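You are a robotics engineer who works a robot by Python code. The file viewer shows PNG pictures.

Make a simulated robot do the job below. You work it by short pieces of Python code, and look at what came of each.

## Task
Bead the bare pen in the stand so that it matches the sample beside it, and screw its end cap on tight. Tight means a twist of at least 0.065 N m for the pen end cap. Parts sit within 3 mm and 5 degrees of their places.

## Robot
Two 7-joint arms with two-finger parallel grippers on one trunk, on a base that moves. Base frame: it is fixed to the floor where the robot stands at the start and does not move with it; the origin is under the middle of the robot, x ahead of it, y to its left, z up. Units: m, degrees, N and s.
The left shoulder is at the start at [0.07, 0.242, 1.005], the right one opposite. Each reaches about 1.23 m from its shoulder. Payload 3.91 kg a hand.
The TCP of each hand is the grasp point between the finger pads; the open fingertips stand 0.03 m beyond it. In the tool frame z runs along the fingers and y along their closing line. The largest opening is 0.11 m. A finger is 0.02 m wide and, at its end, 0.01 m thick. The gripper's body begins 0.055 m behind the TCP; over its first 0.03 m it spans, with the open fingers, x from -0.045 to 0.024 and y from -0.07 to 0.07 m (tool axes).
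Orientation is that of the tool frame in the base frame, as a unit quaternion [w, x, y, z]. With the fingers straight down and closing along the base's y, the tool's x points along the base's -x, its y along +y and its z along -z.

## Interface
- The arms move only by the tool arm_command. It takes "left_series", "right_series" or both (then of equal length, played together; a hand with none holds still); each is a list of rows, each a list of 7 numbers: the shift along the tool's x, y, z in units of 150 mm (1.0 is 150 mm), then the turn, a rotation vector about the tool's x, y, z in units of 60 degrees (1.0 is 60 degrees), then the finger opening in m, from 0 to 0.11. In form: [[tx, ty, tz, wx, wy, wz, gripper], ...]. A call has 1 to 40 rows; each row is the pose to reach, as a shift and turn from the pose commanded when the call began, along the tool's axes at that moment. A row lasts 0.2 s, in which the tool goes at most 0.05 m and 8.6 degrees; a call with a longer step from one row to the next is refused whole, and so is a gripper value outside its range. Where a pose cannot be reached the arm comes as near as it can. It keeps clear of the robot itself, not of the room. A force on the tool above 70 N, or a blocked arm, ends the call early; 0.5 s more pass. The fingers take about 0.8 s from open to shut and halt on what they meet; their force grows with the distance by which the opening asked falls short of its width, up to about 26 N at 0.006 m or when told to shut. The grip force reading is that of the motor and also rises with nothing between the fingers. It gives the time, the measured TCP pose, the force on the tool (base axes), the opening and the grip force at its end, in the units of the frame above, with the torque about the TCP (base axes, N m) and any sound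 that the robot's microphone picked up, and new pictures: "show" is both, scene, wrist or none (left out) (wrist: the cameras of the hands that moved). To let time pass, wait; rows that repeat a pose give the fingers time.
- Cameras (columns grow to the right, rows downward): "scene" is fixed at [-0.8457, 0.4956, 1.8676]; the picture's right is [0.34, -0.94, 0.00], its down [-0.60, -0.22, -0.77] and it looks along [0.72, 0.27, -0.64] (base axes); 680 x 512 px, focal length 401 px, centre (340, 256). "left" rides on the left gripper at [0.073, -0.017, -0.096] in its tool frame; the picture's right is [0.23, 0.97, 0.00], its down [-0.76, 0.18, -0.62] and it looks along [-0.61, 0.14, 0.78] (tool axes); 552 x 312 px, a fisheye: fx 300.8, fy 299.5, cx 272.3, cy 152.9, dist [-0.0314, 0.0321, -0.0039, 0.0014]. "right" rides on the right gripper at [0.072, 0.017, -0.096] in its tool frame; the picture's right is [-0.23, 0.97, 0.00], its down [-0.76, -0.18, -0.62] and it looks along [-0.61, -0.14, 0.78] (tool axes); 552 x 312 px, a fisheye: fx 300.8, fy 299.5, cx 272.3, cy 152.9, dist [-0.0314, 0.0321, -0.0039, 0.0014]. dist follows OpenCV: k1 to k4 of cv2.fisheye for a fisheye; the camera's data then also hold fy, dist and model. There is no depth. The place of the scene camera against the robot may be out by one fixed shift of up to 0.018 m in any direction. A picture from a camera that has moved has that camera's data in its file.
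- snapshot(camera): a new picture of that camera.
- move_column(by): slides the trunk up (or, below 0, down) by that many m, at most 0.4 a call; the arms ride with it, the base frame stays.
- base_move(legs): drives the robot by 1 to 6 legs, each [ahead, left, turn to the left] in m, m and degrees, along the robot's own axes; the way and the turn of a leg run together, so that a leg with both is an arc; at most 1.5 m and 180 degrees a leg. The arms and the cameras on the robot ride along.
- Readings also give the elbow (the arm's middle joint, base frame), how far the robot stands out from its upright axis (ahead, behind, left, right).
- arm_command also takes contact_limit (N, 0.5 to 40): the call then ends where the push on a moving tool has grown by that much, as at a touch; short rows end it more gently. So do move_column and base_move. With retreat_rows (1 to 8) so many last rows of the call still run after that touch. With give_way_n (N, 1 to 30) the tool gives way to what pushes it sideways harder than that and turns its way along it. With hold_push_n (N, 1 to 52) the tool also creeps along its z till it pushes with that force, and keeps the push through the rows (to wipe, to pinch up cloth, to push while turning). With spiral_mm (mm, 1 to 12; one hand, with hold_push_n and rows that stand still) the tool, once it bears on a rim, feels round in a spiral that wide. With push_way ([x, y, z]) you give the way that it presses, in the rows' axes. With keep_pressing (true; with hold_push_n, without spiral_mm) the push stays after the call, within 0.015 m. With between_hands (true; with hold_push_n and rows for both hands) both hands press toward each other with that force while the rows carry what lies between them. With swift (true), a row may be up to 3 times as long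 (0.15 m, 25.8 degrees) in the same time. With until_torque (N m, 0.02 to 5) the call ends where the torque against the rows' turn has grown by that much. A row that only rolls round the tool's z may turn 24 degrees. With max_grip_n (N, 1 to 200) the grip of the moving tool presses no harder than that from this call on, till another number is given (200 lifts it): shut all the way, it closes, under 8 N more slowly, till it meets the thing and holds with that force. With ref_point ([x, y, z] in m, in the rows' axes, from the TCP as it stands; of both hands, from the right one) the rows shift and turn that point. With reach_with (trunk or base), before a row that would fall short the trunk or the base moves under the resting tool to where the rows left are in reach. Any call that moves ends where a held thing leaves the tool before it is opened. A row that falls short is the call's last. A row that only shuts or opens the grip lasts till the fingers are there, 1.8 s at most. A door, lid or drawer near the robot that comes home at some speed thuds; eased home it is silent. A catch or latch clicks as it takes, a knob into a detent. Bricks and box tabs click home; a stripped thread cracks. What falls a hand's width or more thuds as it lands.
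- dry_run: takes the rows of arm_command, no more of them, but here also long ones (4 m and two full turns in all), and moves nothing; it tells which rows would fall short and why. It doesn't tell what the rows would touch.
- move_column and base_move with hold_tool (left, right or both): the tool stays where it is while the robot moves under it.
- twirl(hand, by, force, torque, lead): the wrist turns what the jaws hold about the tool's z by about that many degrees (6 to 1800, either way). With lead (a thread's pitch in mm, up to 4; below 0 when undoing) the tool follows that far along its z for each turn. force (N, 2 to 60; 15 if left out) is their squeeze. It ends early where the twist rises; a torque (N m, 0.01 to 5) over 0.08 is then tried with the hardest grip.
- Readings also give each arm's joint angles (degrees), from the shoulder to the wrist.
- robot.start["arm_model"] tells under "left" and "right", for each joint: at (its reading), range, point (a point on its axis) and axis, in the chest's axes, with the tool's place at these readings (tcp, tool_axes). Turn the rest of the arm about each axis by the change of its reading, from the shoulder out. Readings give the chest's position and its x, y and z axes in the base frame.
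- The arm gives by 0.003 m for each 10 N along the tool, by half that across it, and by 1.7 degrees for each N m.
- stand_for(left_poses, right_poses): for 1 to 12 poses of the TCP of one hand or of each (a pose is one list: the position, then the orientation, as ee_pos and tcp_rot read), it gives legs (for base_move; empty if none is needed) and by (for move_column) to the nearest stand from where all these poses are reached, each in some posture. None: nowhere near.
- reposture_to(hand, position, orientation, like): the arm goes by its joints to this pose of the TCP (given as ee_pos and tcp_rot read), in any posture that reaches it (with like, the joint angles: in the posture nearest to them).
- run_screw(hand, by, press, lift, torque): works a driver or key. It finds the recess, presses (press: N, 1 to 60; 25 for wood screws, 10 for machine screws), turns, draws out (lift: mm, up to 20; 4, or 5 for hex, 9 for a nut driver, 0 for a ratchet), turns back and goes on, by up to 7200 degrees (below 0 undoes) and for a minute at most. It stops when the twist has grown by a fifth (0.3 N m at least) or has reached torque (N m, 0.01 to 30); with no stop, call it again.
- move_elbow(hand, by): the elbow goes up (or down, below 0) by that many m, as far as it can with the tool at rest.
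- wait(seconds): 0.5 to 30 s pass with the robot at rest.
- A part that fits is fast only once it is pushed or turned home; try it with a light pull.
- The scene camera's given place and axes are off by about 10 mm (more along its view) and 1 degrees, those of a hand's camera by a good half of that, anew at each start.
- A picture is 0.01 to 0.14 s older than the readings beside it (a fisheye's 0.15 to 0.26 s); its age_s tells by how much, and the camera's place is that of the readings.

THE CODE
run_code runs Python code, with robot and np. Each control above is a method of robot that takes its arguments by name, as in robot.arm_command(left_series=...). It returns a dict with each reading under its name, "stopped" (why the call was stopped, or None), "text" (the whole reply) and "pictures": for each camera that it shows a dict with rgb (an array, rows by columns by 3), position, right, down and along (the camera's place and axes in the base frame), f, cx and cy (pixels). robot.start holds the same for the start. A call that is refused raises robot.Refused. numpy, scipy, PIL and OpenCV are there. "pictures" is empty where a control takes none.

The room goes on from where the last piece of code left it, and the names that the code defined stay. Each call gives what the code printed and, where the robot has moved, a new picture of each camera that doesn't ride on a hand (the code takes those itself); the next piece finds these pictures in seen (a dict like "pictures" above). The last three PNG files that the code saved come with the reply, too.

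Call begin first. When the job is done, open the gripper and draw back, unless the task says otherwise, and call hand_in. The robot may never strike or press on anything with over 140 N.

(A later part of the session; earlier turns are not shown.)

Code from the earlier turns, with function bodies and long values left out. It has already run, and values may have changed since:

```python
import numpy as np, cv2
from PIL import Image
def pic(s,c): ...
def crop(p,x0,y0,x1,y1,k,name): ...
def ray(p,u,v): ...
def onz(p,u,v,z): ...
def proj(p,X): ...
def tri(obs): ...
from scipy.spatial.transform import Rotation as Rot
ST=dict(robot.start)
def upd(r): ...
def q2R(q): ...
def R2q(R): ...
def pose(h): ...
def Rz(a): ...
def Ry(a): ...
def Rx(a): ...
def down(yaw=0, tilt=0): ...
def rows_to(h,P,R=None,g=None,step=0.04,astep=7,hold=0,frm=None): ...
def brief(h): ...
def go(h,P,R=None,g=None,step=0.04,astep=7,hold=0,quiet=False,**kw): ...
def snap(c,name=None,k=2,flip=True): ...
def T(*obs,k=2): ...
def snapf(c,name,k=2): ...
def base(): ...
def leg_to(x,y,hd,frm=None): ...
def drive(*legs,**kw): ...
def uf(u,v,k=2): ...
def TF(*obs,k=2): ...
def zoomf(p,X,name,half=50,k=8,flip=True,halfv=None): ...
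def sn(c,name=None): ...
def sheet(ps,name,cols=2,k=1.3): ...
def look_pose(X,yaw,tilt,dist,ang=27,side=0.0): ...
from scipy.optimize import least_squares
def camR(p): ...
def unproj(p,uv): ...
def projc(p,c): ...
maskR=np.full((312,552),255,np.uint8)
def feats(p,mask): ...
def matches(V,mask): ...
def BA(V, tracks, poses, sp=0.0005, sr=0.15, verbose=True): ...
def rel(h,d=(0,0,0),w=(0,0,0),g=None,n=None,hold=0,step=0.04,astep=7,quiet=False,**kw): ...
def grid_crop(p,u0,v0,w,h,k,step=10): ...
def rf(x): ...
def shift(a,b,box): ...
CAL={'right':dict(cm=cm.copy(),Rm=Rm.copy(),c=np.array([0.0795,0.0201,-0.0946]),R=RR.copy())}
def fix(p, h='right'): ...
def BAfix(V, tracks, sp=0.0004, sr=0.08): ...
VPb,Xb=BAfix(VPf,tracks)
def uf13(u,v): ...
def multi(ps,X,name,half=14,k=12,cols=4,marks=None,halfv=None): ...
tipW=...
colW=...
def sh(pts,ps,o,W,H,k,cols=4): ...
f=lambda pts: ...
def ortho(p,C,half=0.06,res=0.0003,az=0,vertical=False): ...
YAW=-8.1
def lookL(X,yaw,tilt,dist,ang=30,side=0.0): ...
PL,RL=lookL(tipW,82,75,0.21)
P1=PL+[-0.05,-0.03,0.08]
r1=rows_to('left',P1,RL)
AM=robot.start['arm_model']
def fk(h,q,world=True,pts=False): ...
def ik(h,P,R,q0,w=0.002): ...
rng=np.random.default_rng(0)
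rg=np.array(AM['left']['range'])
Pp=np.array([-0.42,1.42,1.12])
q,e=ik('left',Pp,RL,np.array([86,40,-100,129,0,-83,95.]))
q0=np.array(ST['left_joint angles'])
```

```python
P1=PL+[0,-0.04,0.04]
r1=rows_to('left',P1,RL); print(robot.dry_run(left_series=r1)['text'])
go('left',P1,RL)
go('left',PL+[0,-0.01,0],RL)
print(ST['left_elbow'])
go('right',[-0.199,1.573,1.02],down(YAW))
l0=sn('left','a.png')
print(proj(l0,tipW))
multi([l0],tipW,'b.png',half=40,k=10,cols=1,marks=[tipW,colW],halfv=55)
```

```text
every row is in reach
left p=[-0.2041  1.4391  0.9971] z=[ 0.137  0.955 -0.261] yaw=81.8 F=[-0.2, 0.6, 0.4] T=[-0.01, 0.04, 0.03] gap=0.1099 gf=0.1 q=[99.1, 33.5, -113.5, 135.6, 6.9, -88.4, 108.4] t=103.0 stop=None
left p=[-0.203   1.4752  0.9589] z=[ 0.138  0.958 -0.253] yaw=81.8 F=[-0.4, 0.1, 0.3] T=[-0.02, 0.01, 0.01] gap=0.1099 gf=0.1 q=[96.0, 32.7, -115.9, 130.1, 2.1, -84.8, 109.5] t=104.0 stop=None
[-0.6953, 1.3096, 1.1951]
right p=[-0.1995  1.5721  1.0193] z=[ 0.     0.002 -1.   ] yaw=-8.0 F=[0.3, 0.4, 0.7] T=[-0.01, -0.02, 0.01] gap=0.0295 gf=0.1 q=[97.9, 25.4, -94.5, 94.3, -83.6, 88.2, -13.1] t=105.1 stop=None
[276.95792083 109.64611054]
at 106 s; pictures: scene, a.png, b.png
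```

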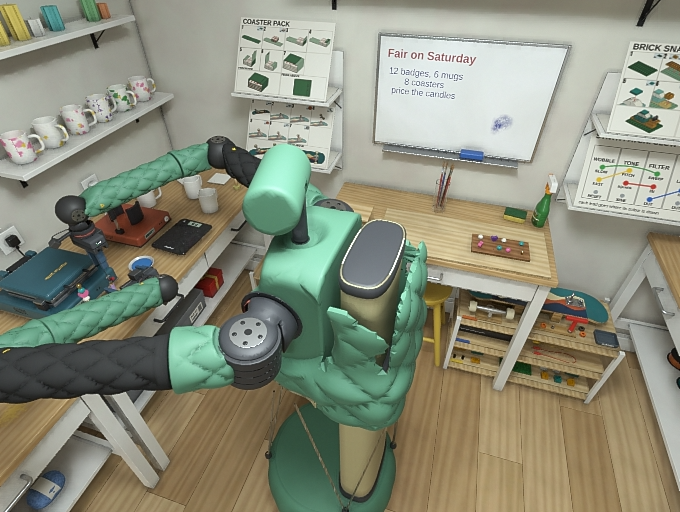

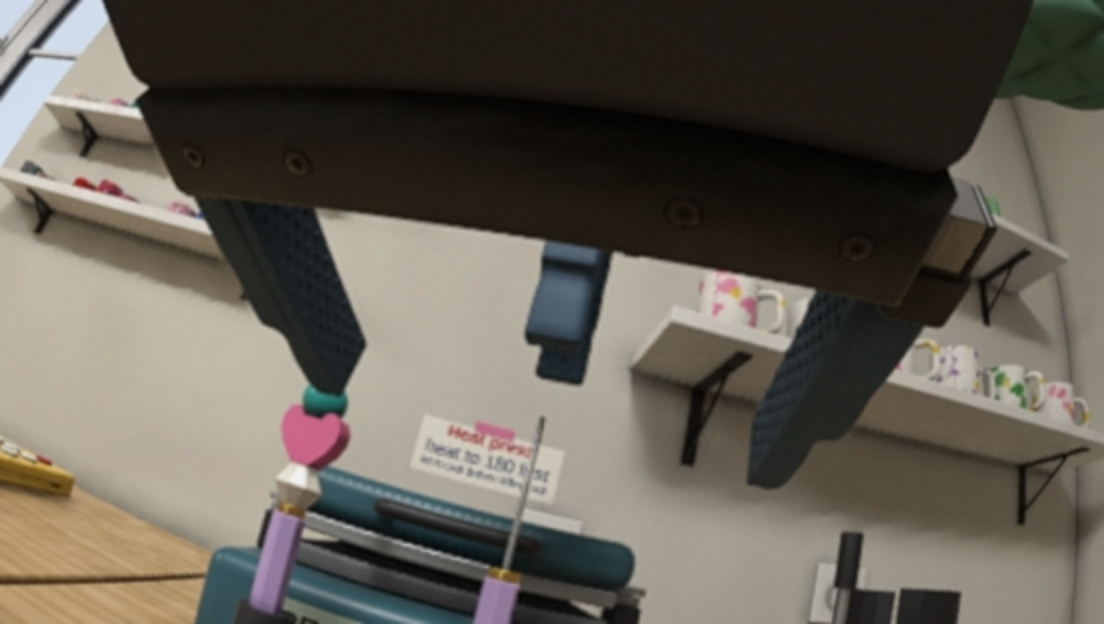

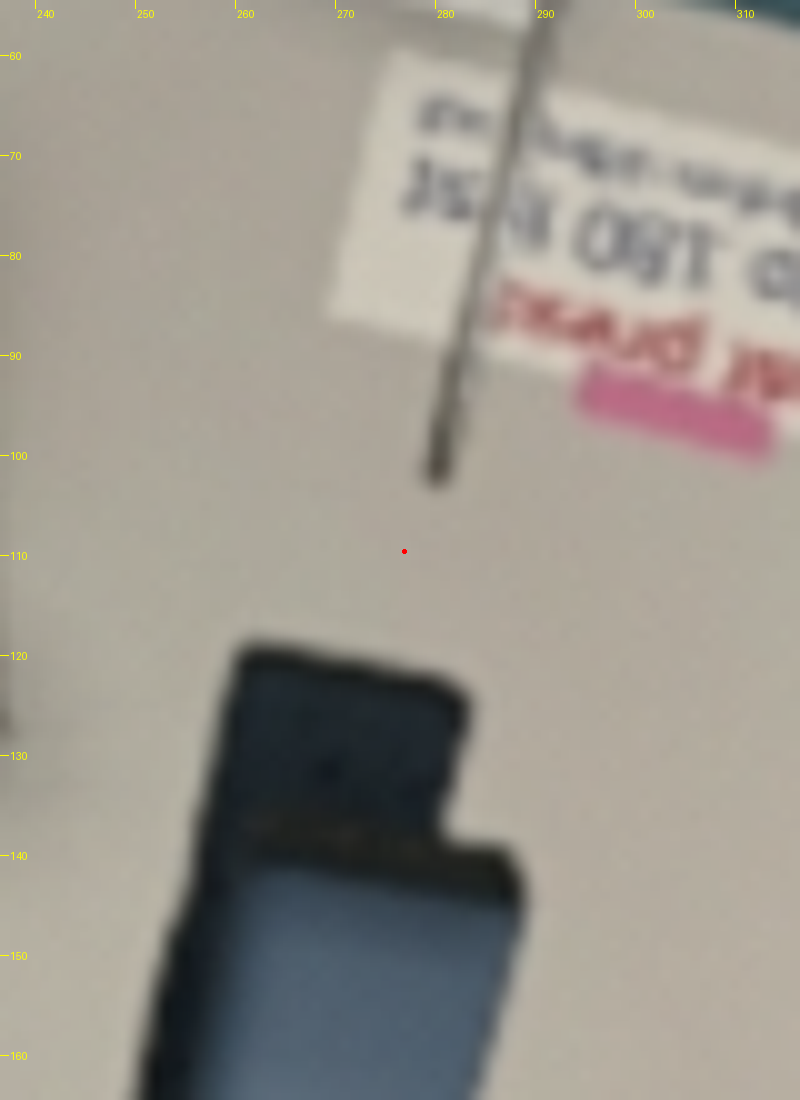

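```python
def both():
    upd(robot.wait(seconds=0.5)); return snap('right'),snap('left')
def gray(p): return cv2.cvtColor(p['rgb'],cv2.COLOR_RGB2GRAY).astype(np.float32)
def track(a,b,box,init=(0,0)):
    ga=gray(a)[box[1]:box[3],box[0]:box[2]]; gb=gray(b)
    res=cv2.matchTemplate(gb[max(0,box[1]-25):box[3]+25,box[0]-25:box[2]+25],ga,cv2.TM_CCOEFF_NORMED); _,_,_,loc=cv2.minMaxLoc(res)
    W=np.array([[1,0,box[0]-25+loc[0]],[0,1,max(0,box[1]-25)+loc[1]]],np.float32)
    _,W=cv2.findTransformECC(ga,gb,W,cv2.MOTION_TRANSLATION,(3,100,1e-5),None,1); return W[:,2]-box[:2]
r0,l0=both()
uv=proj(fix(r0),tipW); print(uv)
bR=(int(uv[0])-8,int(uv[1])-10,int(uv[0])+9,int(uv[1])+10)
def report(tag):
    r,l=both()
    a=track(r0,r,bR); b=track(l0,l,(273,95,288,108)); c=track(l0,l,(252,113,293,150))
    P,R=fix(r)['tool']
    print(tag,'Rcam tip',np.round(a*0.6,2),'Lcam finger-tip',np.round((c-b)*0.72,2),'rod',np.round(b*.72,2),'read',np.round((P-fix(r0)['tool'][0])*1000,1),np.round(Rot.from_matrix(R@fix(r0)['tool'][1].T).as_rotvec(degrees=True),2))
for i in range(4):
    rel('right',quiet=True); report('zero')
for i in range(3):
    rel('right',quiet=True,hold=4); report('zero hold')
for i in range(4):
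    rel('right',(0,0,0.002),quiet=True,n=2); report('down2')
rel('right',(0,0,-0.008),quiet=True,n=2); report('up8')
for i in range(3):
    rel('right',(0.0005,0,0),quiet=True,n=1); report('x.5')
```

```text
[266.5608498  103.65774841]
zero Rcam tip [ 0.01 -0.02] Lcam finger-tip [-0.04  0.08] rod [ 0.03 -0.08] read [ 0.  -0.   0.1] [-0. -0.  0.]
zero Rcam tip [ 0.01 -0.02] Lcam finger-tip [-0.05  0.01] rod [ 0.02 -0.02] read [ 0.1 -0.   0. ] [-0. -0.  0.]
zero Rcam tip [ 0.   -0.03] Lcam finger-tip [ 0.   -0.02] rod [-0.03  0.01] read [ 0.1 -0.   0. ] [-0. -0.  0.]
zero Rcam tip [ 0.01 -0.01] Lcam finger-tip [-0.04  0.06] rod [-0.02 -0.03] read [ 0.1 -0.   0.1] [-0. -0.  0.]
zero hold Rcam tip [ 0.   -0.01] Lcam finger-tip [-0.01 -0.02] rod [-0.01  0.01] read [ 0.  -0.   0.1] [-0. -0.  0.]
zero hold Rcam tip [-0.01 -0.05] Lcam finger-tip [-0.01  0.01] rod [-0.02 -0.01] read [0.1 0.  0. ] [-0. -0.  0.]
zero hold Rcam tip [ 0.02 -0.01] Lcam finger-tip [ 0.01 -0.02] rod [-0.03  0.  ] read [0.  0.  0.1] [0. 0. 0.]
down2 Rcam tip [0.41 1.05] Lcam finger-tip [ 0.25 -1.9 ] rod [ 0.08 -0.07] read [ 0.5 -0.4 -3.7] [-0.04 -0.03 -0.04]
down2 Rcam tip [-0.05  2.5 ] Lcam finger-tip [ 0.94 -3.86] rod [ 0.06 -0.04] read [ 1.  -1.  -5.6] [0.02 0.02 0.01]
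down2 Rcam tip [0.13 3.41] Lcam finger-tip [ 1.33 -5.72] rod [ 0.06 -0.04] read [ 0. -1. -8.] [-0.02  0.06 -0.02]
down2 Rcam tip [-0.14  4.49] Lcam finger-tip [ 1.77 -7.2 ] rod [ 0.07 -0.05] read [-0.1 -0.2 -9.5] [-0.08 -0.01  0.  ]
up8 Rcam tip [-0.02  0.29] Lcam finger-tip [ 0.09 -1.1 ] rod [ 0.13 -0.15] read [ 0.4 -0.9 -2.4] [-0.11 -0.05 -0.08]
x.5 Rcam tip [-0.1   0.36] Lcam finger-tip [ 0.24 -0.93] rod [ 0.04 -0.06] read [ 0.3 -0.7 -2. ] [-0.11 -0.05 -0.08]
x.5 Rcam tip [0.1  1.67] Lcam finger-tip [ 1.16 -1.06] rod [ 0.11 -0.14] read [-0.7  0.2 -2. ] [-0.07 -0.04 -0.08]
x.5 Rcam tip [0.11 1.76] Lcam finger-tip [ 1.27 -0.82] rod [ 0.06 -0.1 ] read [-0.8  0.2 -2. ] [-0.06 -0.04 -0.07]
at 123 s; pictures: scene
```

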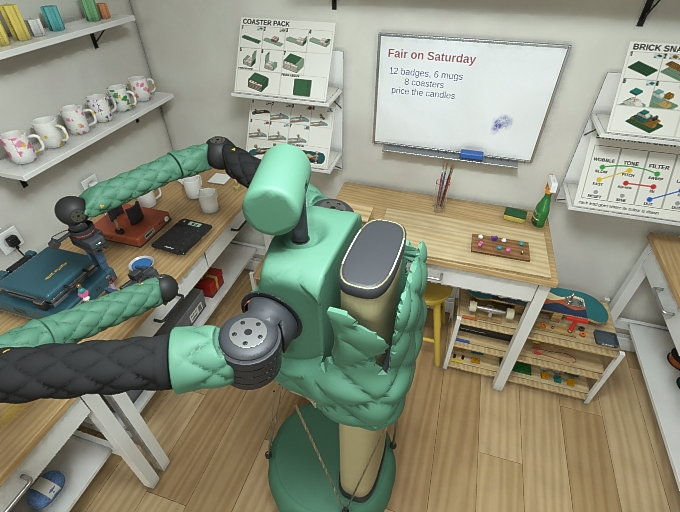

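```python
def to_board():
    P,R=pose('left'); go('left',P+[0,-0.03,0.06],RL)
    go('left',[-0.55,1.45,1.17],RL)
    P,R=pose('right'); go('right',[P[0],P[1],1.13],R)
    go('right',[-0.03,1.40,1.15],down(90))
    drive(leg_to(-0.18,0.48,90))
    drive(leg_to(-0.18,0.48,0))
    drive(leg_to(-0.08,0.48,0))
to_board()
print(brief('left'));print(brief('right'))
```

```text
left p=[-0.2051  1.4436  1.021 ] z=[ 0.129  0.958 -0.258] yaw=82.3 F=[0.3, 0.8, 0.3] T=[0.0, 0.0, -0.02] gap=0.1099 gf=0.1 q=[99.9, 33.7, -112.3, 135.4, 8.4, -88.3, 107.5] t=123.5 stop=None
left p=[-0.5488  1.4532  1.1709] z=[ 0.134  0.956 -0.26 ] yaw=82.0 F=[0.0, -0.5, -0.4] T=[0.01, 0.0, 0.02] gap=0.1099 gf=0.0 q=[122.5, 81.0, -115.1, 137.2, 29.3, -49.0, 74.8] t=125.9 stop=None
right p=[-0.2022  1.5749  1.1304] z=[ 0.     0.002 -1.   ] yaw=-8.0 F=[-0.3, 0.0, -0.4] T=[-0.03, 0.02, 0.0] gap=0.0295 gf=0.1 q=[103.7, 24.7, -91.1, 91.2, -77.9, 94.1, -14.7] t=127.0 stop=None
right p=[-0.027   1.3987  1.1512] z=[ 0.001 -0.001 -1.   ] yaw=89.8 F=[0.9, 0.9, -0.2] T=[0.01, -0.01, -0.02] gap=0.0295 gf=0.0 q=[101.8, 48.3, -81.5, 120.4, -74.6, 100.7, -105.3] t=130.5 stop=None
base [-0.1819  0.4807 89.5   ] None [0.726, 0.27, 0.859, 0.703] 133.1
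base [-0.1783  0.4771 -0.8   ] None [0.725, 0.27, 0.86, 0.703] 137.4
base [-0.0831  0.4806  0.1   ] None [0.726, 0.27, 0.859, 0.703] 139.4
left p=[0.6029 0.8419 1.17  ] z=[ 0.954 -0.139 -0.264] yaw=-8.2 F=[0.6, -0.5, -0.6] T=[0.0, 0.0, -0.01] gap=0.1099 gf=0.1 q=[122.4, 81.0, -115.1, 136.9, 29.4, -48.7, 74.8] t=139.4 stop=None
right p=[0.5439 0.3232 1.1491] z=[-0.002 -0.002 -1.   ] yaw=-0.7 F=[-0.3, -0.4, -0.2] T=[-0.01, -0.01, -0.01] gap=0.0295 gf=0.0 q=[101.7, 48.2, -81.6, 120.3, -74.6, 100.7, -105.2] t=139.4 stop=None
at 139 s; pictures: scene
```

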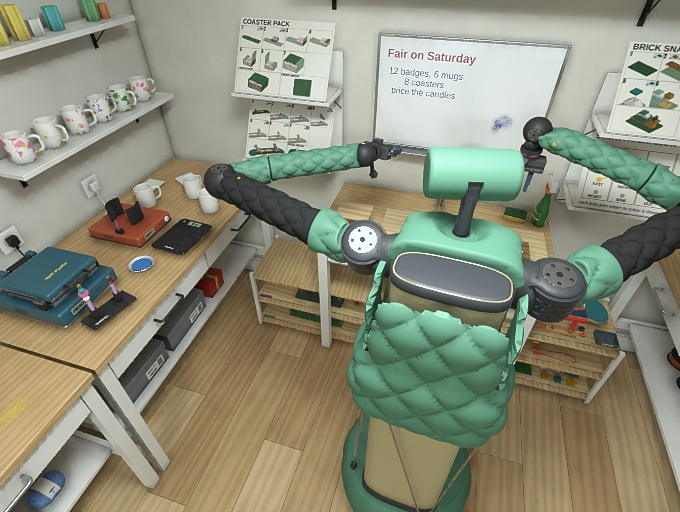

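```python
VB=[]
go('right',[0.58,0.30,0.98],down(0),g=0.11)
for X,yaw,tilt,dist in [([0.61,0.30,0.83],0,0,0.22),([0.62,0.30,0.83],0,25,0.2),([0.61,0.30,0.83],40,15,0.21),([0.61,0.30,0.83],-40,15,0.21),([0.60,0.35,0.83],0,0,0.2),([0.60,0.25,0.83],0,0,0.2),([0.62,0.30,0.83],0,-18,0.2)]:
    P,R=look_pose(X,yaw,tilt,dist,ang=28); assert min((P+R@[0,s*0.07,0.03])[2] for s in(1,-1))>0.862,P
    go('right',P,R); VB.append(fix(sn('right')))
sheet(VB[:4],'a.png'); sheet(VB[4:],'b.png')
```

```text
right p=[0.577  0.3001 0.9821] z=[ 0.002 -0.004 -1.   ] yaw=-0.1 F=[0.3, -0.2, 0.2] T=[0.0, -0.01, 0.0] gap=0.1102 gf=0.0 q=[91.4, 50.8, -89.3, 120.2, -88.9, 91.1, -110.3] t=141.6 stop=None
right p=[0.5805 0.3084 0.9255] z=[-0.002  0.002 -1.   ] yaw=0.5 F=[0.2, -0.3, 0.0] T=[-0.02, -0.02, -0.01] gap=0.1102 gf=0.0 q=[87.2, 49.9, -91.0, 119.5, -93.3, 87.9, -110.5] t=142.6 stop=None
right p=[0.5676 0.3086 0.8936] z=[ 0.42   0.002 -0.908] yaw=-0.1 F=[-0.7, 0.0, 0.0] T=[-0.02, 0.02, -0.01] gap=0.1102 gf=0.0 q=[83.6, 53.2, -94.1, 130.3, -123.9, 80.6, -99.0] t=144.9 stop=None
right p=[0.5687 0.2751 0.9088] z=[ 0.199  0.167 -0.966] yaw=39.9 F=[-0.2, 1.0, 0.7] T=[-0.01, -0.01, 0.01] gap=0.1102 gf=0.1 q=[87.5, 58.9, -95.0, 126.1, -102.9, 71.5, -150.6] t=147.1 stop=None
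right p=[0.5776 0.3351 0.9087] z=[ 0.2   -0.17  -0.965] yaw=-40.0 F=[-0.4, -1.0, 0.0] T=[0.0, -0.01, -0.03] gap=0.1102 gf=0.1 q=[86.5, 44.9, -93.1, 123.1, -108.8, 93.8, -61.5] t=150.3 stop=None
right p=[0.5807 0.3568 0.9083] z=[ 0.002 -0.004 -1.   ] yaw=-0.0 F=[-0.5, -0.7, 0.5] T=[-0.02, -0.02, 0.02] gap=0.1102 gf=0.1 q=[86.3, 44.6, -91.7, 118.4, -95.0, 87.4, -105.8] t=152.6 stop=None
right p=[0.5778 0.262  0.9093] z=[ 0.     0.002 -1.   ] yaw=-0.0 F=[-0.4, 0.3, 0.0] T=[0.02, -0.03, 0.02] gap=0.1102 gf=0.1 q=[85.3, 54.7, -91.2, 119.9, -95.1, 86.7, -114.5] t=154.1 stop=None
right p=[0.6232 0.3032 0.9113] z=[-0.312  0.    -0.95 ] yaw=-0.1 F=[0.2, 0.0, 0.6] T=[-0.02, -0.01, 0.04] gap=0.1102 gf=0.0 q=[84.9, 44.9, -90.2, 105.2, -78.8, 95.8, -118.9] t=155.6 stop=None
at 156 s; pictures: scene, a.png, b.png
```

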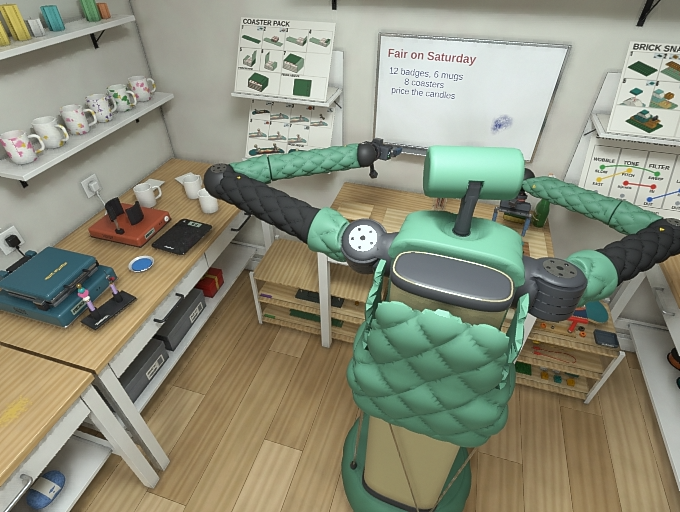

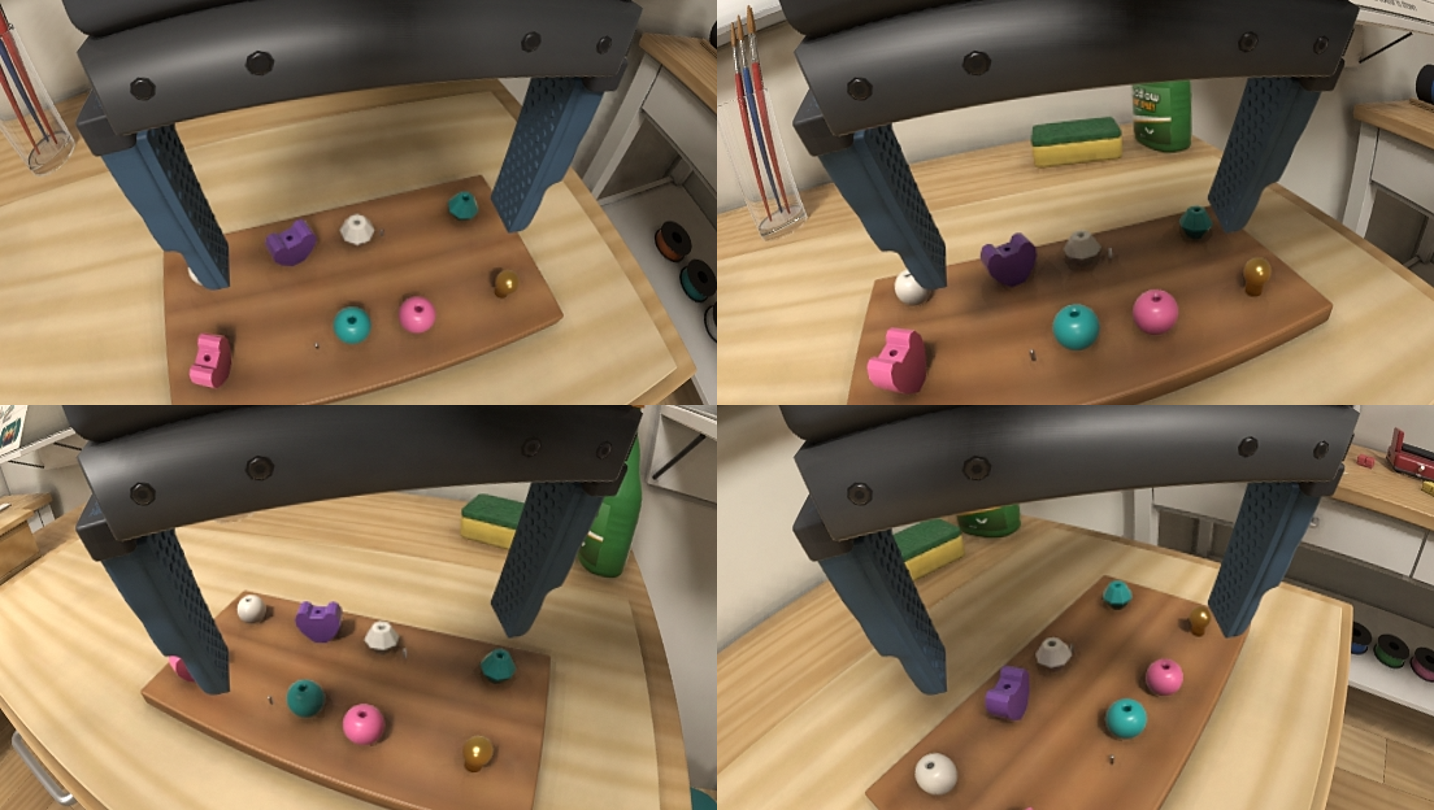

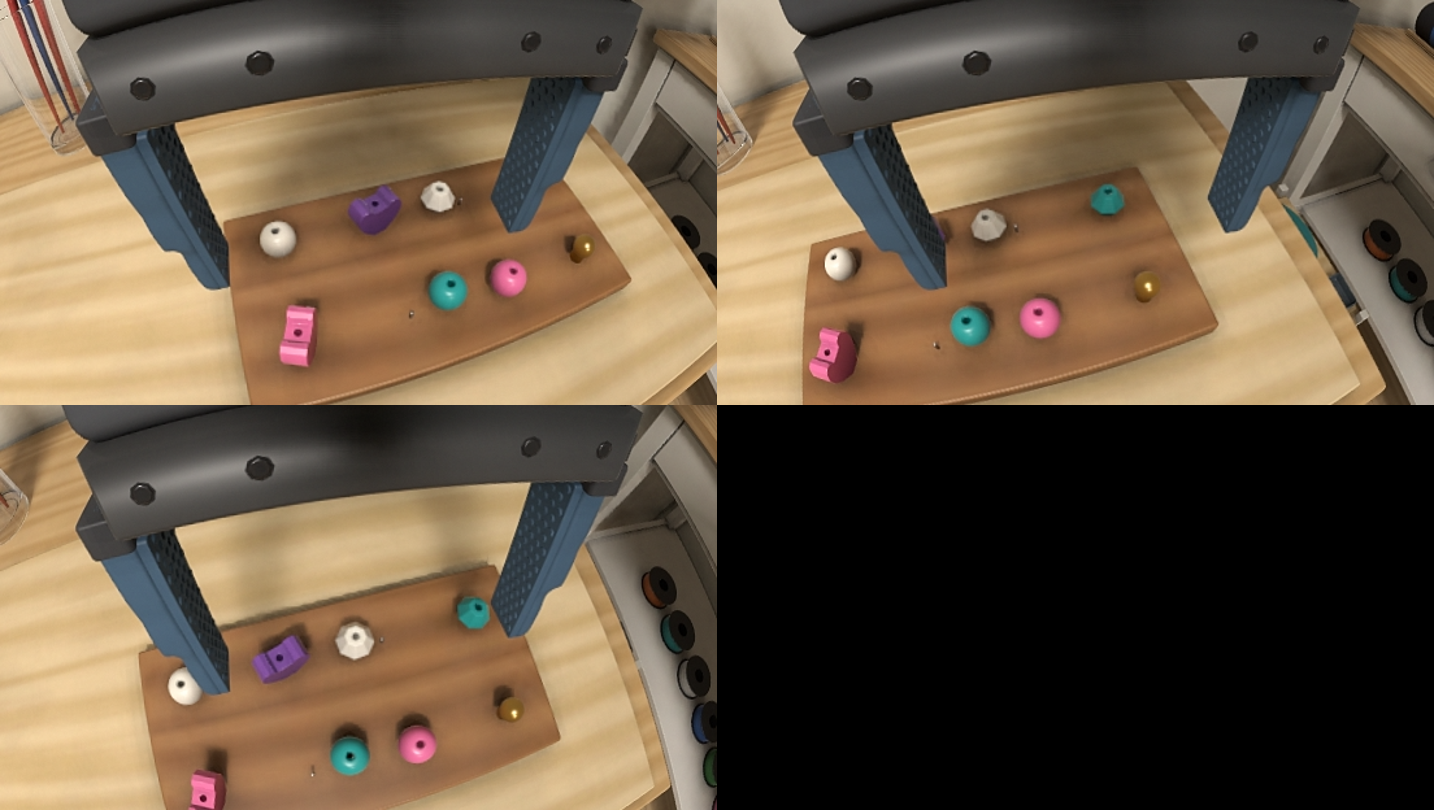

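```python
def T13(ps,pts):
    X,e=tri([(ps[i],*uf13(*uv)) for i,uv in pts.items()]); return X
rough=dict(
 bic=T13(VB,{0:(357,223),1:(1081,235),2:(382,628),3:(1052,645),4:(439,189),5:(987,216),6:(355,636)}),
 teal=T13(VB,{0:(352,320),1:(1075,313),2:(304,689),3:(1127,709),4:(450,285),5:(966,321),6:(349,757)}),
 pink=T13(VB,{0:(418,309),1:(1156,298),2:(362,714),3:(1166,669),4:(513,271),5:(1039,312),6:(420,744)}),
 heart=T13(VB,{0:(208,358),1:(893,353),4:(298,332),5:(827,353),6:(203,798)}),
 purple=T13(VB,{0:(289,239),1:(1006,248),2:(318,612),3:(1007,687),4:(375,204),6:(279,658)}),
 tealb=T13(VB,{0:(465,197),1:(1196,210),2:(501,654),3:(1118,585),5:(1108,192),6:(479,607)}),
 white=T13(VB,{2:(248,602),3:(930,766),4:(275,233),5:(834,259),6:(180,685)}))
print(rough)
def dark_centroid(p,X,r=5,ch=None):
    u,v=proj(p,X)
    if not(r+3<u<548-r and r+3<v<308-r) or maskR[int(v),int(u)]==0: return None
    g=p['rgb'].astype(float).max(2)
    for it in range(4):
        ui,vi=int(round(u)),int(round(v)); U,Vv=np.meshgrid(np.arange(ui-r,ui+r+1),np.arange(vi-r,vi+r+1)); G=g[Vv,U]
        d=np.hypot(U-u,Vv-v); ring=np.percentile(G[(d>r-1.5)&(d<=r)],25); lo=G[d<r-1].min()
        w=np.clip((0.75*ring+0.25*lo-G)/(0.5*(ring-lo)+1e-6),0,1)*(d<r-0.8)
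        if w.sum()<1: return None
        u,v=(w*U).sum()/w.sum(),(w*Vv).sum()/w.sum()
    return u,v,w.sum()
trB=matches(VB,maskR); print(len(trB))
extra={}
for nm,X in rough.items():
    t=[]
    for i,p in enumerate(VB):
        c=dark_centroid(p,X)
        if c and np.linalg.norm(np.array(c[:2])-proj(p,X))<2.5: t.append((i,c[0],c[1]))
    extra[nm]=t
VBb,XB=BAfix(VB,trB+list(extra.values())*2)
H={}
for nm,t in extra.items():
    X,e=tri([(VBb[i],u,v) for i,u,v in t]); H[nm]=X; print(nm,np.round(X,4),np.array(e).tolist())
ob=multi(VBb,H['bic']-[0,0,0.008],'a.png',half=21,k=8,marks=[H['bic']])
capB=T13(VBb,{0:(507,281),1:(1257,271),2:(479,750),3:(1200,616),4:(582,245),5:(1146,283),6:(511,710)})
oc=multi(VBb,capB-[0,0,0.004],'b.png',half=21,k=8,marks=[capB]); print(capB)
```

```text
{'bic': array([0.63297513, 0.30386877, 0.83700712]), 'teal': array([0.57392658, 0.31875616, 0.83729872]), 'pink': array([0.57233598, 0.28465107, 0.83727759]), 'heart': array([0.56445433, 0.39324738, 0.84033567]), 'purple': array([0.6272048 , 0.34347522, 0.84094223]), 'tealb': array([0.63551495, 0.2349718 , 0.83807312]), 'white': array([0.62284897, 0.39821527, 0.83674692])}
67
med err 0.1644398944808483
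[[-0.1  -0.21  0.31  0.02 -0.01 -0.05]
 [ 0.38  0.84 -0.07 -0.03  0.   -0.02]
 [-0.37 -0.02 -0.42  0.02  0.03 -0.1 ]
 [ 0.89 -0.19  0.3   0.03 -0.01  0.05]
 [-0.58  0.24 -0.47 -0.04  0.01  0.11]
 [ 0.3  -0.21 -0.03 -0.02  0.03  0.02]
 [-0.48 -0.4   0.4  -0.05  0.01  0.1 ]]
bic [0.6324 0.3041 0.8377] [[0.1, 0.1], [0.1, -0.3], [0.3, 0.2], [-0.2, -0.2], [-0.2, 0.2], [-0.4, 0.2], [0.2, 0.1]]
teal [0.5738 0.3188 0.8375] [[0.1, 0.0], [-0.0, -0.0], [0.0, -0.1], [0.5, 0.1], [0.2, -0.1], [0.0, 0.0], [-0.6, -0.3]]
pink [0.5721 0.2845 0.8375] [[-0.0, -0.2], [0.3, 0.1], [-0.0, -0.1], [0.0, 0.1], [-0.0, -0.0], [-0.1, -0.0], [0.1, 0.0]]
heart [0.5639 0.3933 0.8407] [[-0.1, -0.0], [-0.2, 0.0], [0.2, 0.0], [0.1, -0.0], [-0.0, -0.0]]
purple [0.6275 0.3434 0.8406] [[-0.2, -0.1], [0.2, 0.1], [-0.1, -0.1], [0.2, 0.1], [-0.1, -0.0], [-0.0, -0.1]]
tealb [0.636  0.2347 0.8377] [[0.3, 0.4], [0.3, 0.4], [-0.3, 0.1], [-1.3, -1.1], [0.2, 0.4], [0.0, 0.4]]
white [0.623  0.398  0.8375] [[-0.3, 0.3], [-0.1, -0.2], [-0.1, -0.2], [0.2, -0.1], [0.1, -0.0]]
[0.57745902 0.23014638 0.83277129]
at 156 s; pictures: a.png, b.png
```

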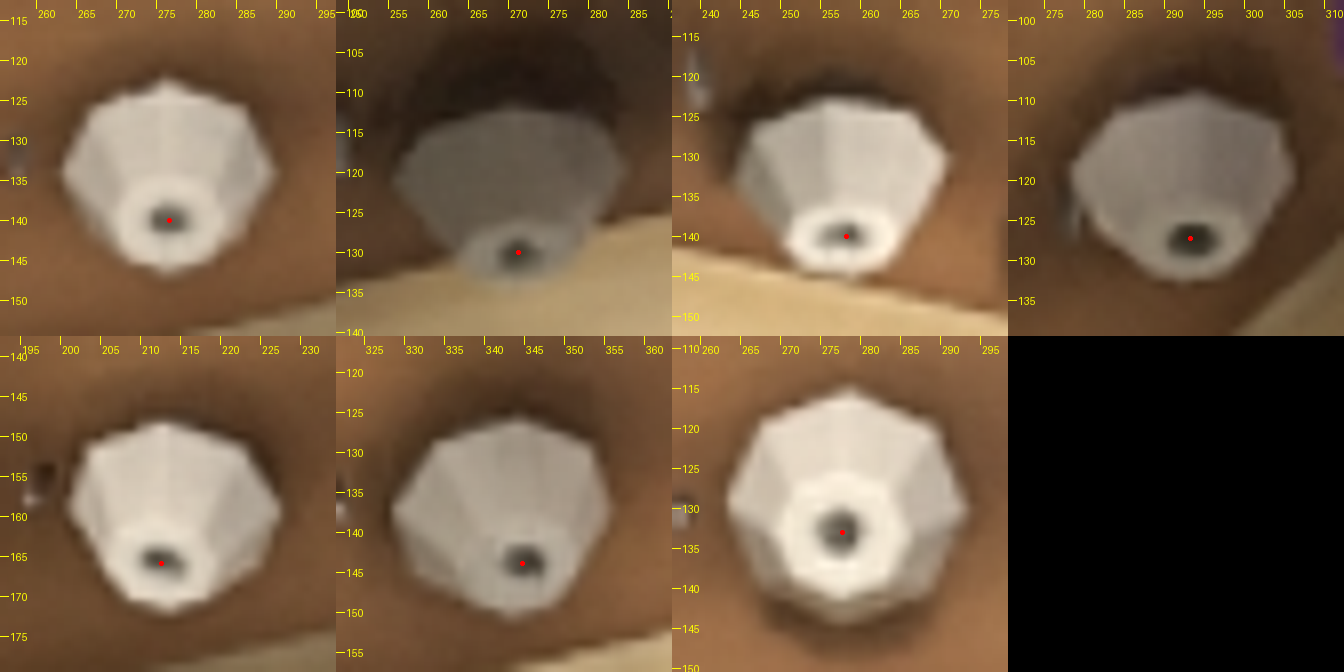

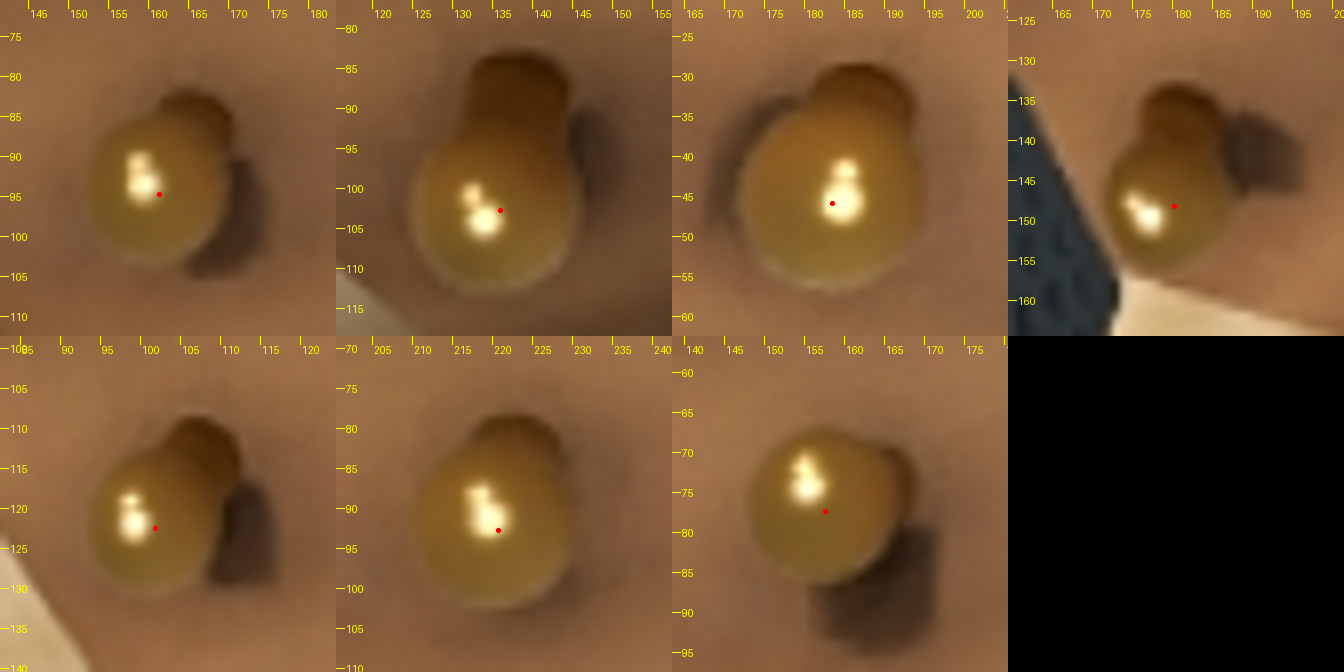

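```python
fb=lambda pts: sh(pts,VBb,ob,336,336,8)
v1=fb([(61,172),(391,181),(69,505),(390,509),(726,501)])
v2=fb([(277,172),(628,172),(282,510),(612,509),(968,508)])
v3=fb([(167,77),(164,421),(521,415),(850,385)])
print(np.degrees(np.arctan2(*(v2-v1)[1::-1])),np.linalg.norm(v2-v1),(v1+v2)/2)
capB=sh([(157,191),(494,205),(832,197),(1170,204),(155,526),(495,522),(823,507)],VBb,oc,336,336,8)
def T13v(ps,pts):
    X,e=tri([(ps[i],*uf13(*uv)) for i,uv in pts.items()]); print(np.round(X,4),np.array(e).tolist()); return X
print('pin tops');pin1=T13v(VBb,{1:(1110,250),2:(405,650),4:(461,200),5:(1016,227),6:(382,639)}); pin2=T13v(VBb,{0:(316,344),1:(1032,352),2:(269,698),3:(1112,758),4:(411,313),5:(935,344),6:(312,772)})
print('corners');T13v(VBb,{0:(482,176),2:(550,657),3:(1104,575),5:(1138,168),6:(493,567)});T13v(VBb,{1:(875,281),2:(245,591),3:(865,793),4:(225,221),5:(812,244),6:(139,653)})
Image.fromarray(np.hstack([ortho(VBb[6],[0.6,0.31,0.83],0.11,0.0003),ortho(VBb[4],[0.575,0.38,0.8407],0.03,0.06/733.4)])).save('a.png')
Image.fromarray(np.hstack([ortho(VPb[i],[-0.2874,1.5858,0.9157],0.015,0.0001) for i in (0,1,2,6)])).save('b.png')
```

```text
[0.6303 0.2939 0.8293] [[-0.1, -0.2], [-0.0, -0.1], [-0.0, 0.1], [0.3, 0.0], [-0.1, 0.2]]
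[0.6344 0.3143 0.8301] [[-0.1, 0.1], [-0.0, -0.3], [-0.2, -0.2], [0.3, 0.4], [-0.0, -0.1]]
[0.6222 0.3064 0.8295] [[0.5, 0.3], [-0.3, -0.3], [-0.0, -0.2], [-0.1, 0.1]]
78.6302682801187 0.020806513884547666 [0.63230452 0.30409934 0.82970145]
[0.5771 0.2299 0.8325] [[-0.0, -0.1], [0.2, 0.0], [0.0, -0.1], [0.0, 0.1], [-0.2, -0.3], [-0.0, 0.4], [0.1, 0.1]]
pin tops
[0.6316 0.2889 0.8254] [[-0.2, 0.1], [0.4, -0.8], [0.3, 0.6], [0.1, 0.2], [-0.2, -0.2]]
[0.5686 0.3389 0.8254] [[-0.1, -0.3], [0.2, -0.1], [-1.0, 0.4], [1.0, 0.2], [-0.1, 0.1], [0.2, -0.4], [-0.3, -0.9]]
corners
[0.6669 0.2053 0.8189] [[0.4, 0.1], [0.2, -0.3], [-0.9, -0.6], [0.9, 0.3], [-1.0, 1.0]]
[0.6501 0.4313 0.8194] [[-0.6, 0.2], [0.2, 0.1], [-0.2, 0.5], [0.8, -0.4], [0.0, -0.3], [-0.1, 0.3]]
at 156 s; pictures: a.png, b.png
```

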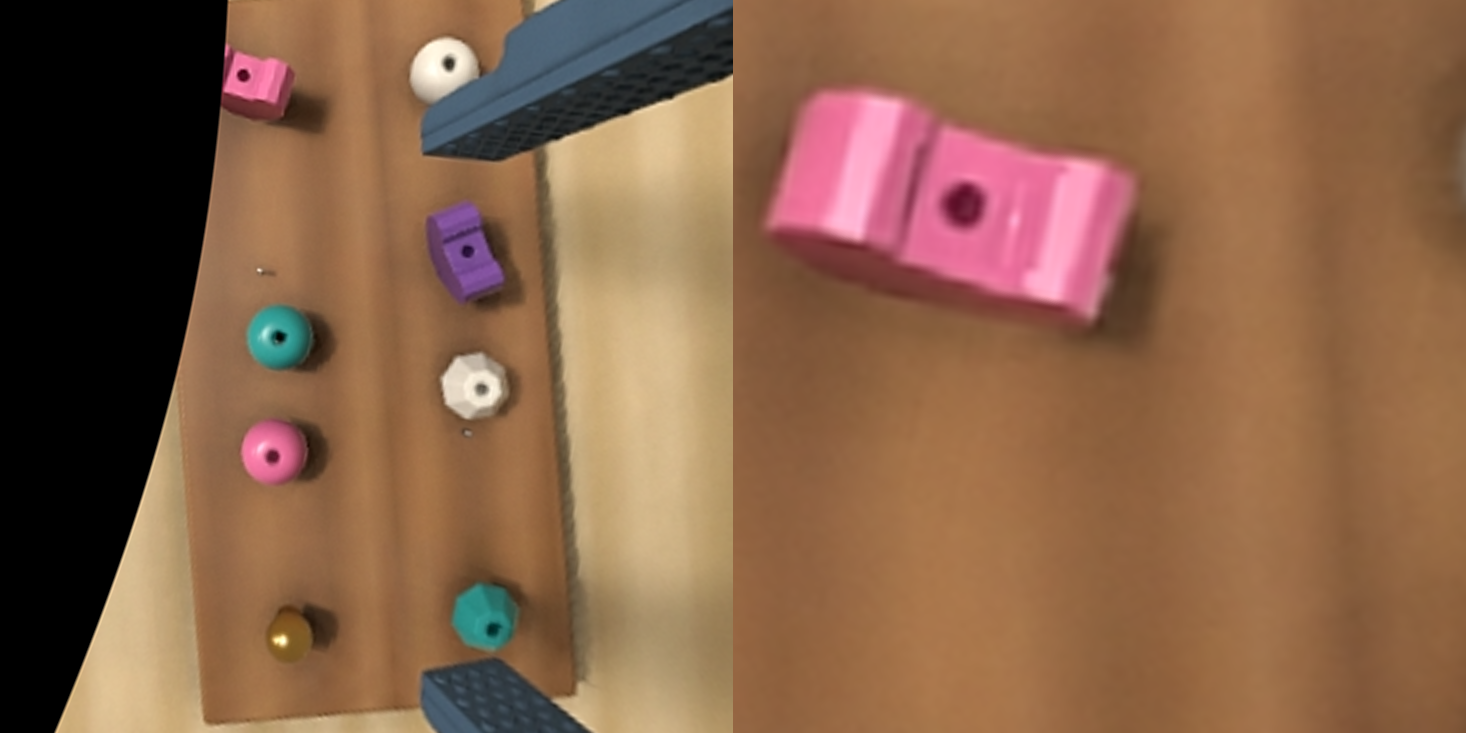

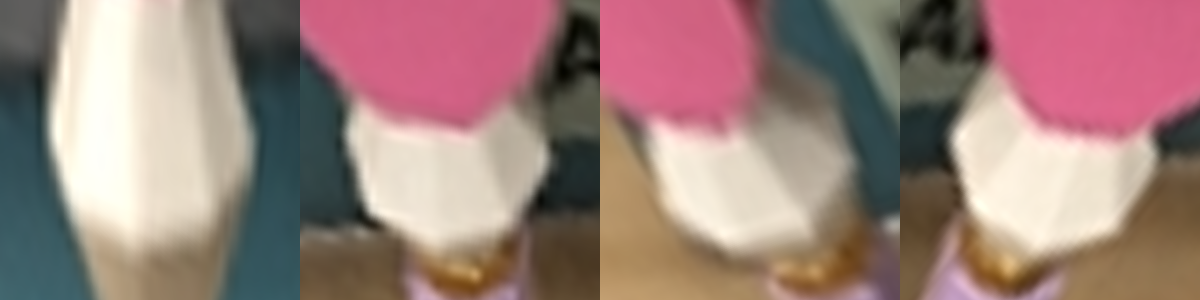

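```python
def tool_ray(p,uv,h='right'):
    K=CAL[h]; return K['c'],K['R']@unproj(p,uv)[0]
def tool_at_z(p,uv,z):
    o,d=tool_ray(p,uv); return o+d*(z-o[2])/d[2]
def tool_proj(p,X,h='right'):
    K=CAL[h]; return projc(p,(np.atleast_2d(X)-K['c'])@K['R'])[0]
def view(p,uv,name,half=40,k=10,marks=(),halfv=None):
    from PIL import ImageDraw
    halfv=halfv or half
    u0=int(round(uv[0]))-half; v0=int(round(uv[1]))-halfv
    im=grid_crop(p,u0,v0,2*half,2*halfv,k); d=ImageDraw.Draw(im)
    for m in marks:
        a=(m[0]-u0+0.5)*k; b=(m[1]-v0+0.5)*k; d.ellipse([a-2,b-2,a+2,b+2],fill=(255,0,0))
    if name: im.save(name)
    return im
def hole_check(X,name='a.png'):
    p=fix(sn('right')); c=dark_centroid(p,X,r=6); P,R=p['tool']
    Xo=onz(p,c[0],c[1],X[2]); t=R.T@(Xo-P)
    print('pred',np.round(proj(p,X),1),'seen',np.round(c,1),'in tool',np.round(t*1000,2),'tool z axis',np.round(R[:,2],4))
    view(p,c,name,half=60,k=7,marks=[c[:2]]); return p,t
YB=-78.9
go('right',[0.63,0.304,0.93],down(YB),g=0.034)
go('right',[0.6324,0.3041,0.885],down(YB),step=0.015)
p,t=hole_check(H['bic'])
```

```text
right p=[0.6312 0.3034 0.929 ] z=[ 0.002 -0.001 -1.   ] yaw=-78.9 F=[0.7, 0.7, 1.2] T=[0.01, 0.01, 0.0] gap=0.0339 gf=0.1 q=[89.0, 47.8, -92.5, 112.9, -92.3, 87.0, -35.9] t=158.9 stop=None
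right p=[0.6315 0.3037 0.8862] z=[ 0.  0. -1.] yaw=-78.8 F=[-0.2, -0.2, -1.2] T=[0.0, -0.01, 0.04] gap=0.0339 gf=0.1 q=[87.2, 47.4, -95.2, 112.1, -94.8, 83.9, -36.0] t=159.9 stop=None
pred [265.4 106.9] seen [266.1 108.4  22.4] in tool [-0.07 -0.47 47.7 ] tool z axis [-7.e-04  4.e-04 -1.e+00]
at 160 s; pictures: scene, a.png
```

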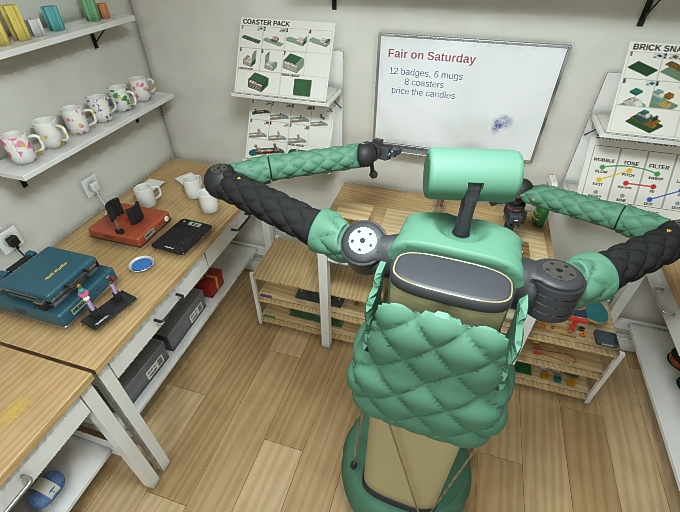

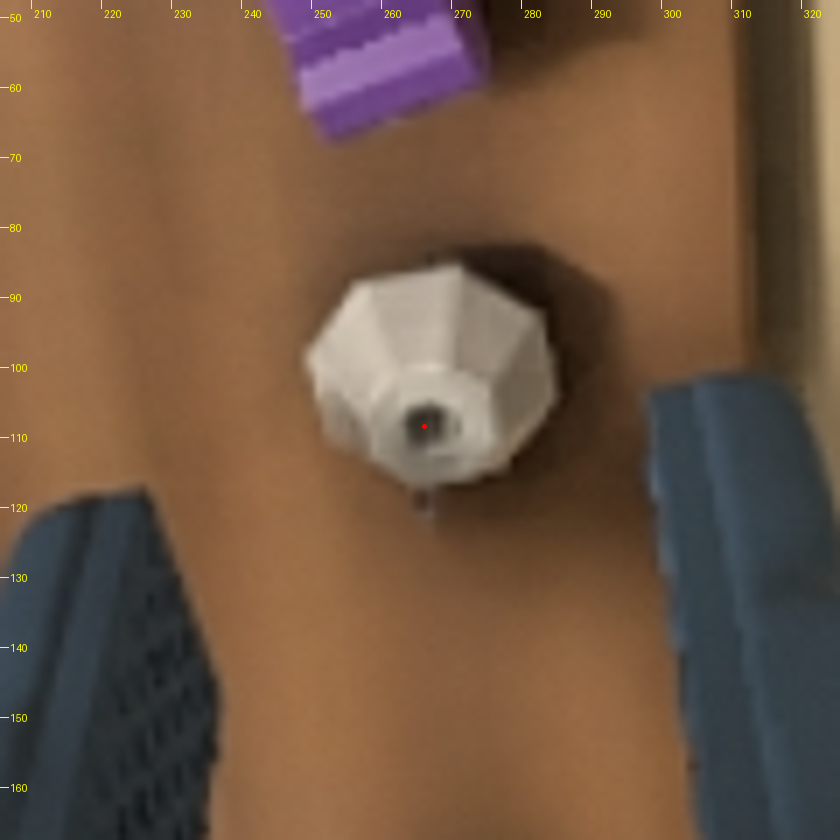

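```python
rel('right',(0,0,0.030),step=0.005,contact_limit=4)
p,t=hole_check(H['bic'])
```

```text
right p=[0.6319 0.3033 0.8536] z=[ 0.001  0.002 -1.   ] yaw=-78.8 F=[0.7, 0.1, -0.5] T=[0.04, -0.02, 0.01] gap=0.0339 gf=0.0 q=[85.1, 47.1, -95.9, 111.6, -97.0, 82.2, -36.1] t=162.0 stop=None
pred [266.8 140.5] seen [266.7 141.   28.3] in tool [ 0.63  0.44 16.26] tool z axis [-3.0e-04  1.4e-03 -1.0e+00]
at 163 s; pictures: scene, a.png
```

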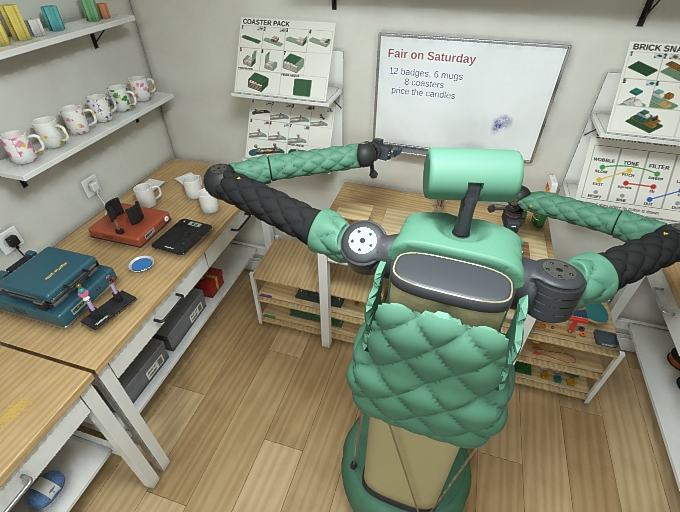

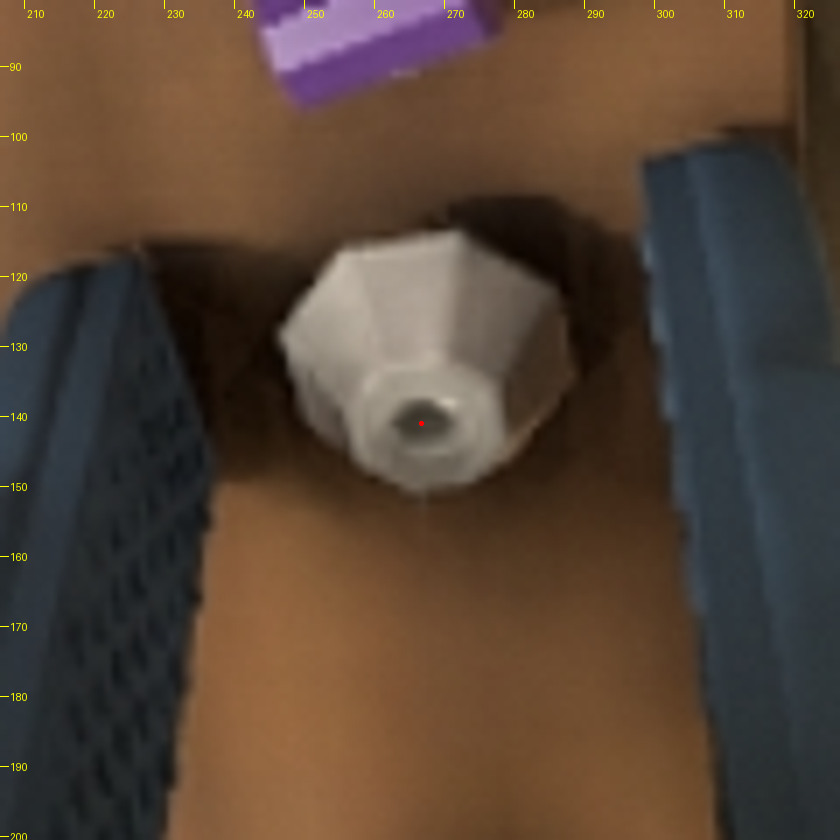

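```python
rel('right',(0.0003,0.0005,-0.0005))
p,t=hole_check(H['bic'],None); pre=p
rel('right',g=0.025,hold=1)
rel('right',g=0.0,hold=3,max_grip_n=6)
p,t=hole_check(H['bic'],'a.png')
rel('right',g=0.0,hold=3,max_grip_n=18)
p,t=hole_check(H['bic'],'b.png')
```

```text
right p=[0.6332 0.3043 0.8556] z=[ 0.001  0.002 -1.   ] yaw=-78.8 F=[0.4, -0.8, 0.2] T=[0.03, 0.04, 0.0] gap=0.0339 gf=0.0 q=[85.2, 47.0, -95.8, 111.4, -96.9, 82.3, -36.1] t=162.9 stop=None
pred [263.  140.1] seen [264.5 141.7  26.6] in tool [-0.38 -0.87 17.47] tool z axis [-0.      0.0011 -1.    ]
right p=[0.633  0.3035 0.8564] z=[ 0.  0. -1.] yaw=-78.8 F=[0.2, 0.1, -0.3] T=[-0.03, -0.01, -0.04] gap=0.0247 gf=0.0 q=[85.2, 47.0, -95.8, 111.4, -96.8, 82.4, -36.2] t=164.4 stop=None
right p=[0.6326 0.3038 0.8562] z=[-0.003 -0.003 -1.   ] yaw=-78.6 F=[0.2, 0.4, 0.7] T=[0.0, -0.03, 0.03] gap=0.0199 gf=6.9 q=[85.2, 47.0, -95.8, 111.4, -96.8, 82.5, -36.1] t=165.8 stop=None
pred [265.7 138.8] seen [265.6 143.7  19.8] in tool [-2.33 -0.81 18.45] tool z axis [-0.0027 -0.0022 -1.    ]
right p=[0.6328 0.3038 0.8562] z=[-0.004 -0.005 -1.   ] yaw=-78.6 F=[-0.2, 0.4, 0.7] T=[-0.02, -0.01, 0.0] gap=0.0196 gf=17.4 q=[85.2, 46.9, -95.8, 111.3, -96.7, 82.6, -36.1] t=167.2 stop=None
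pred [265.1 138.9] seen [265.4 144.   20. ] in tool [-2.48 -0.98 18.46] tool z axis [-0.0039 -0.0035 -1.    ]
at 168 s; pictures: scene, a.png, b.png
```

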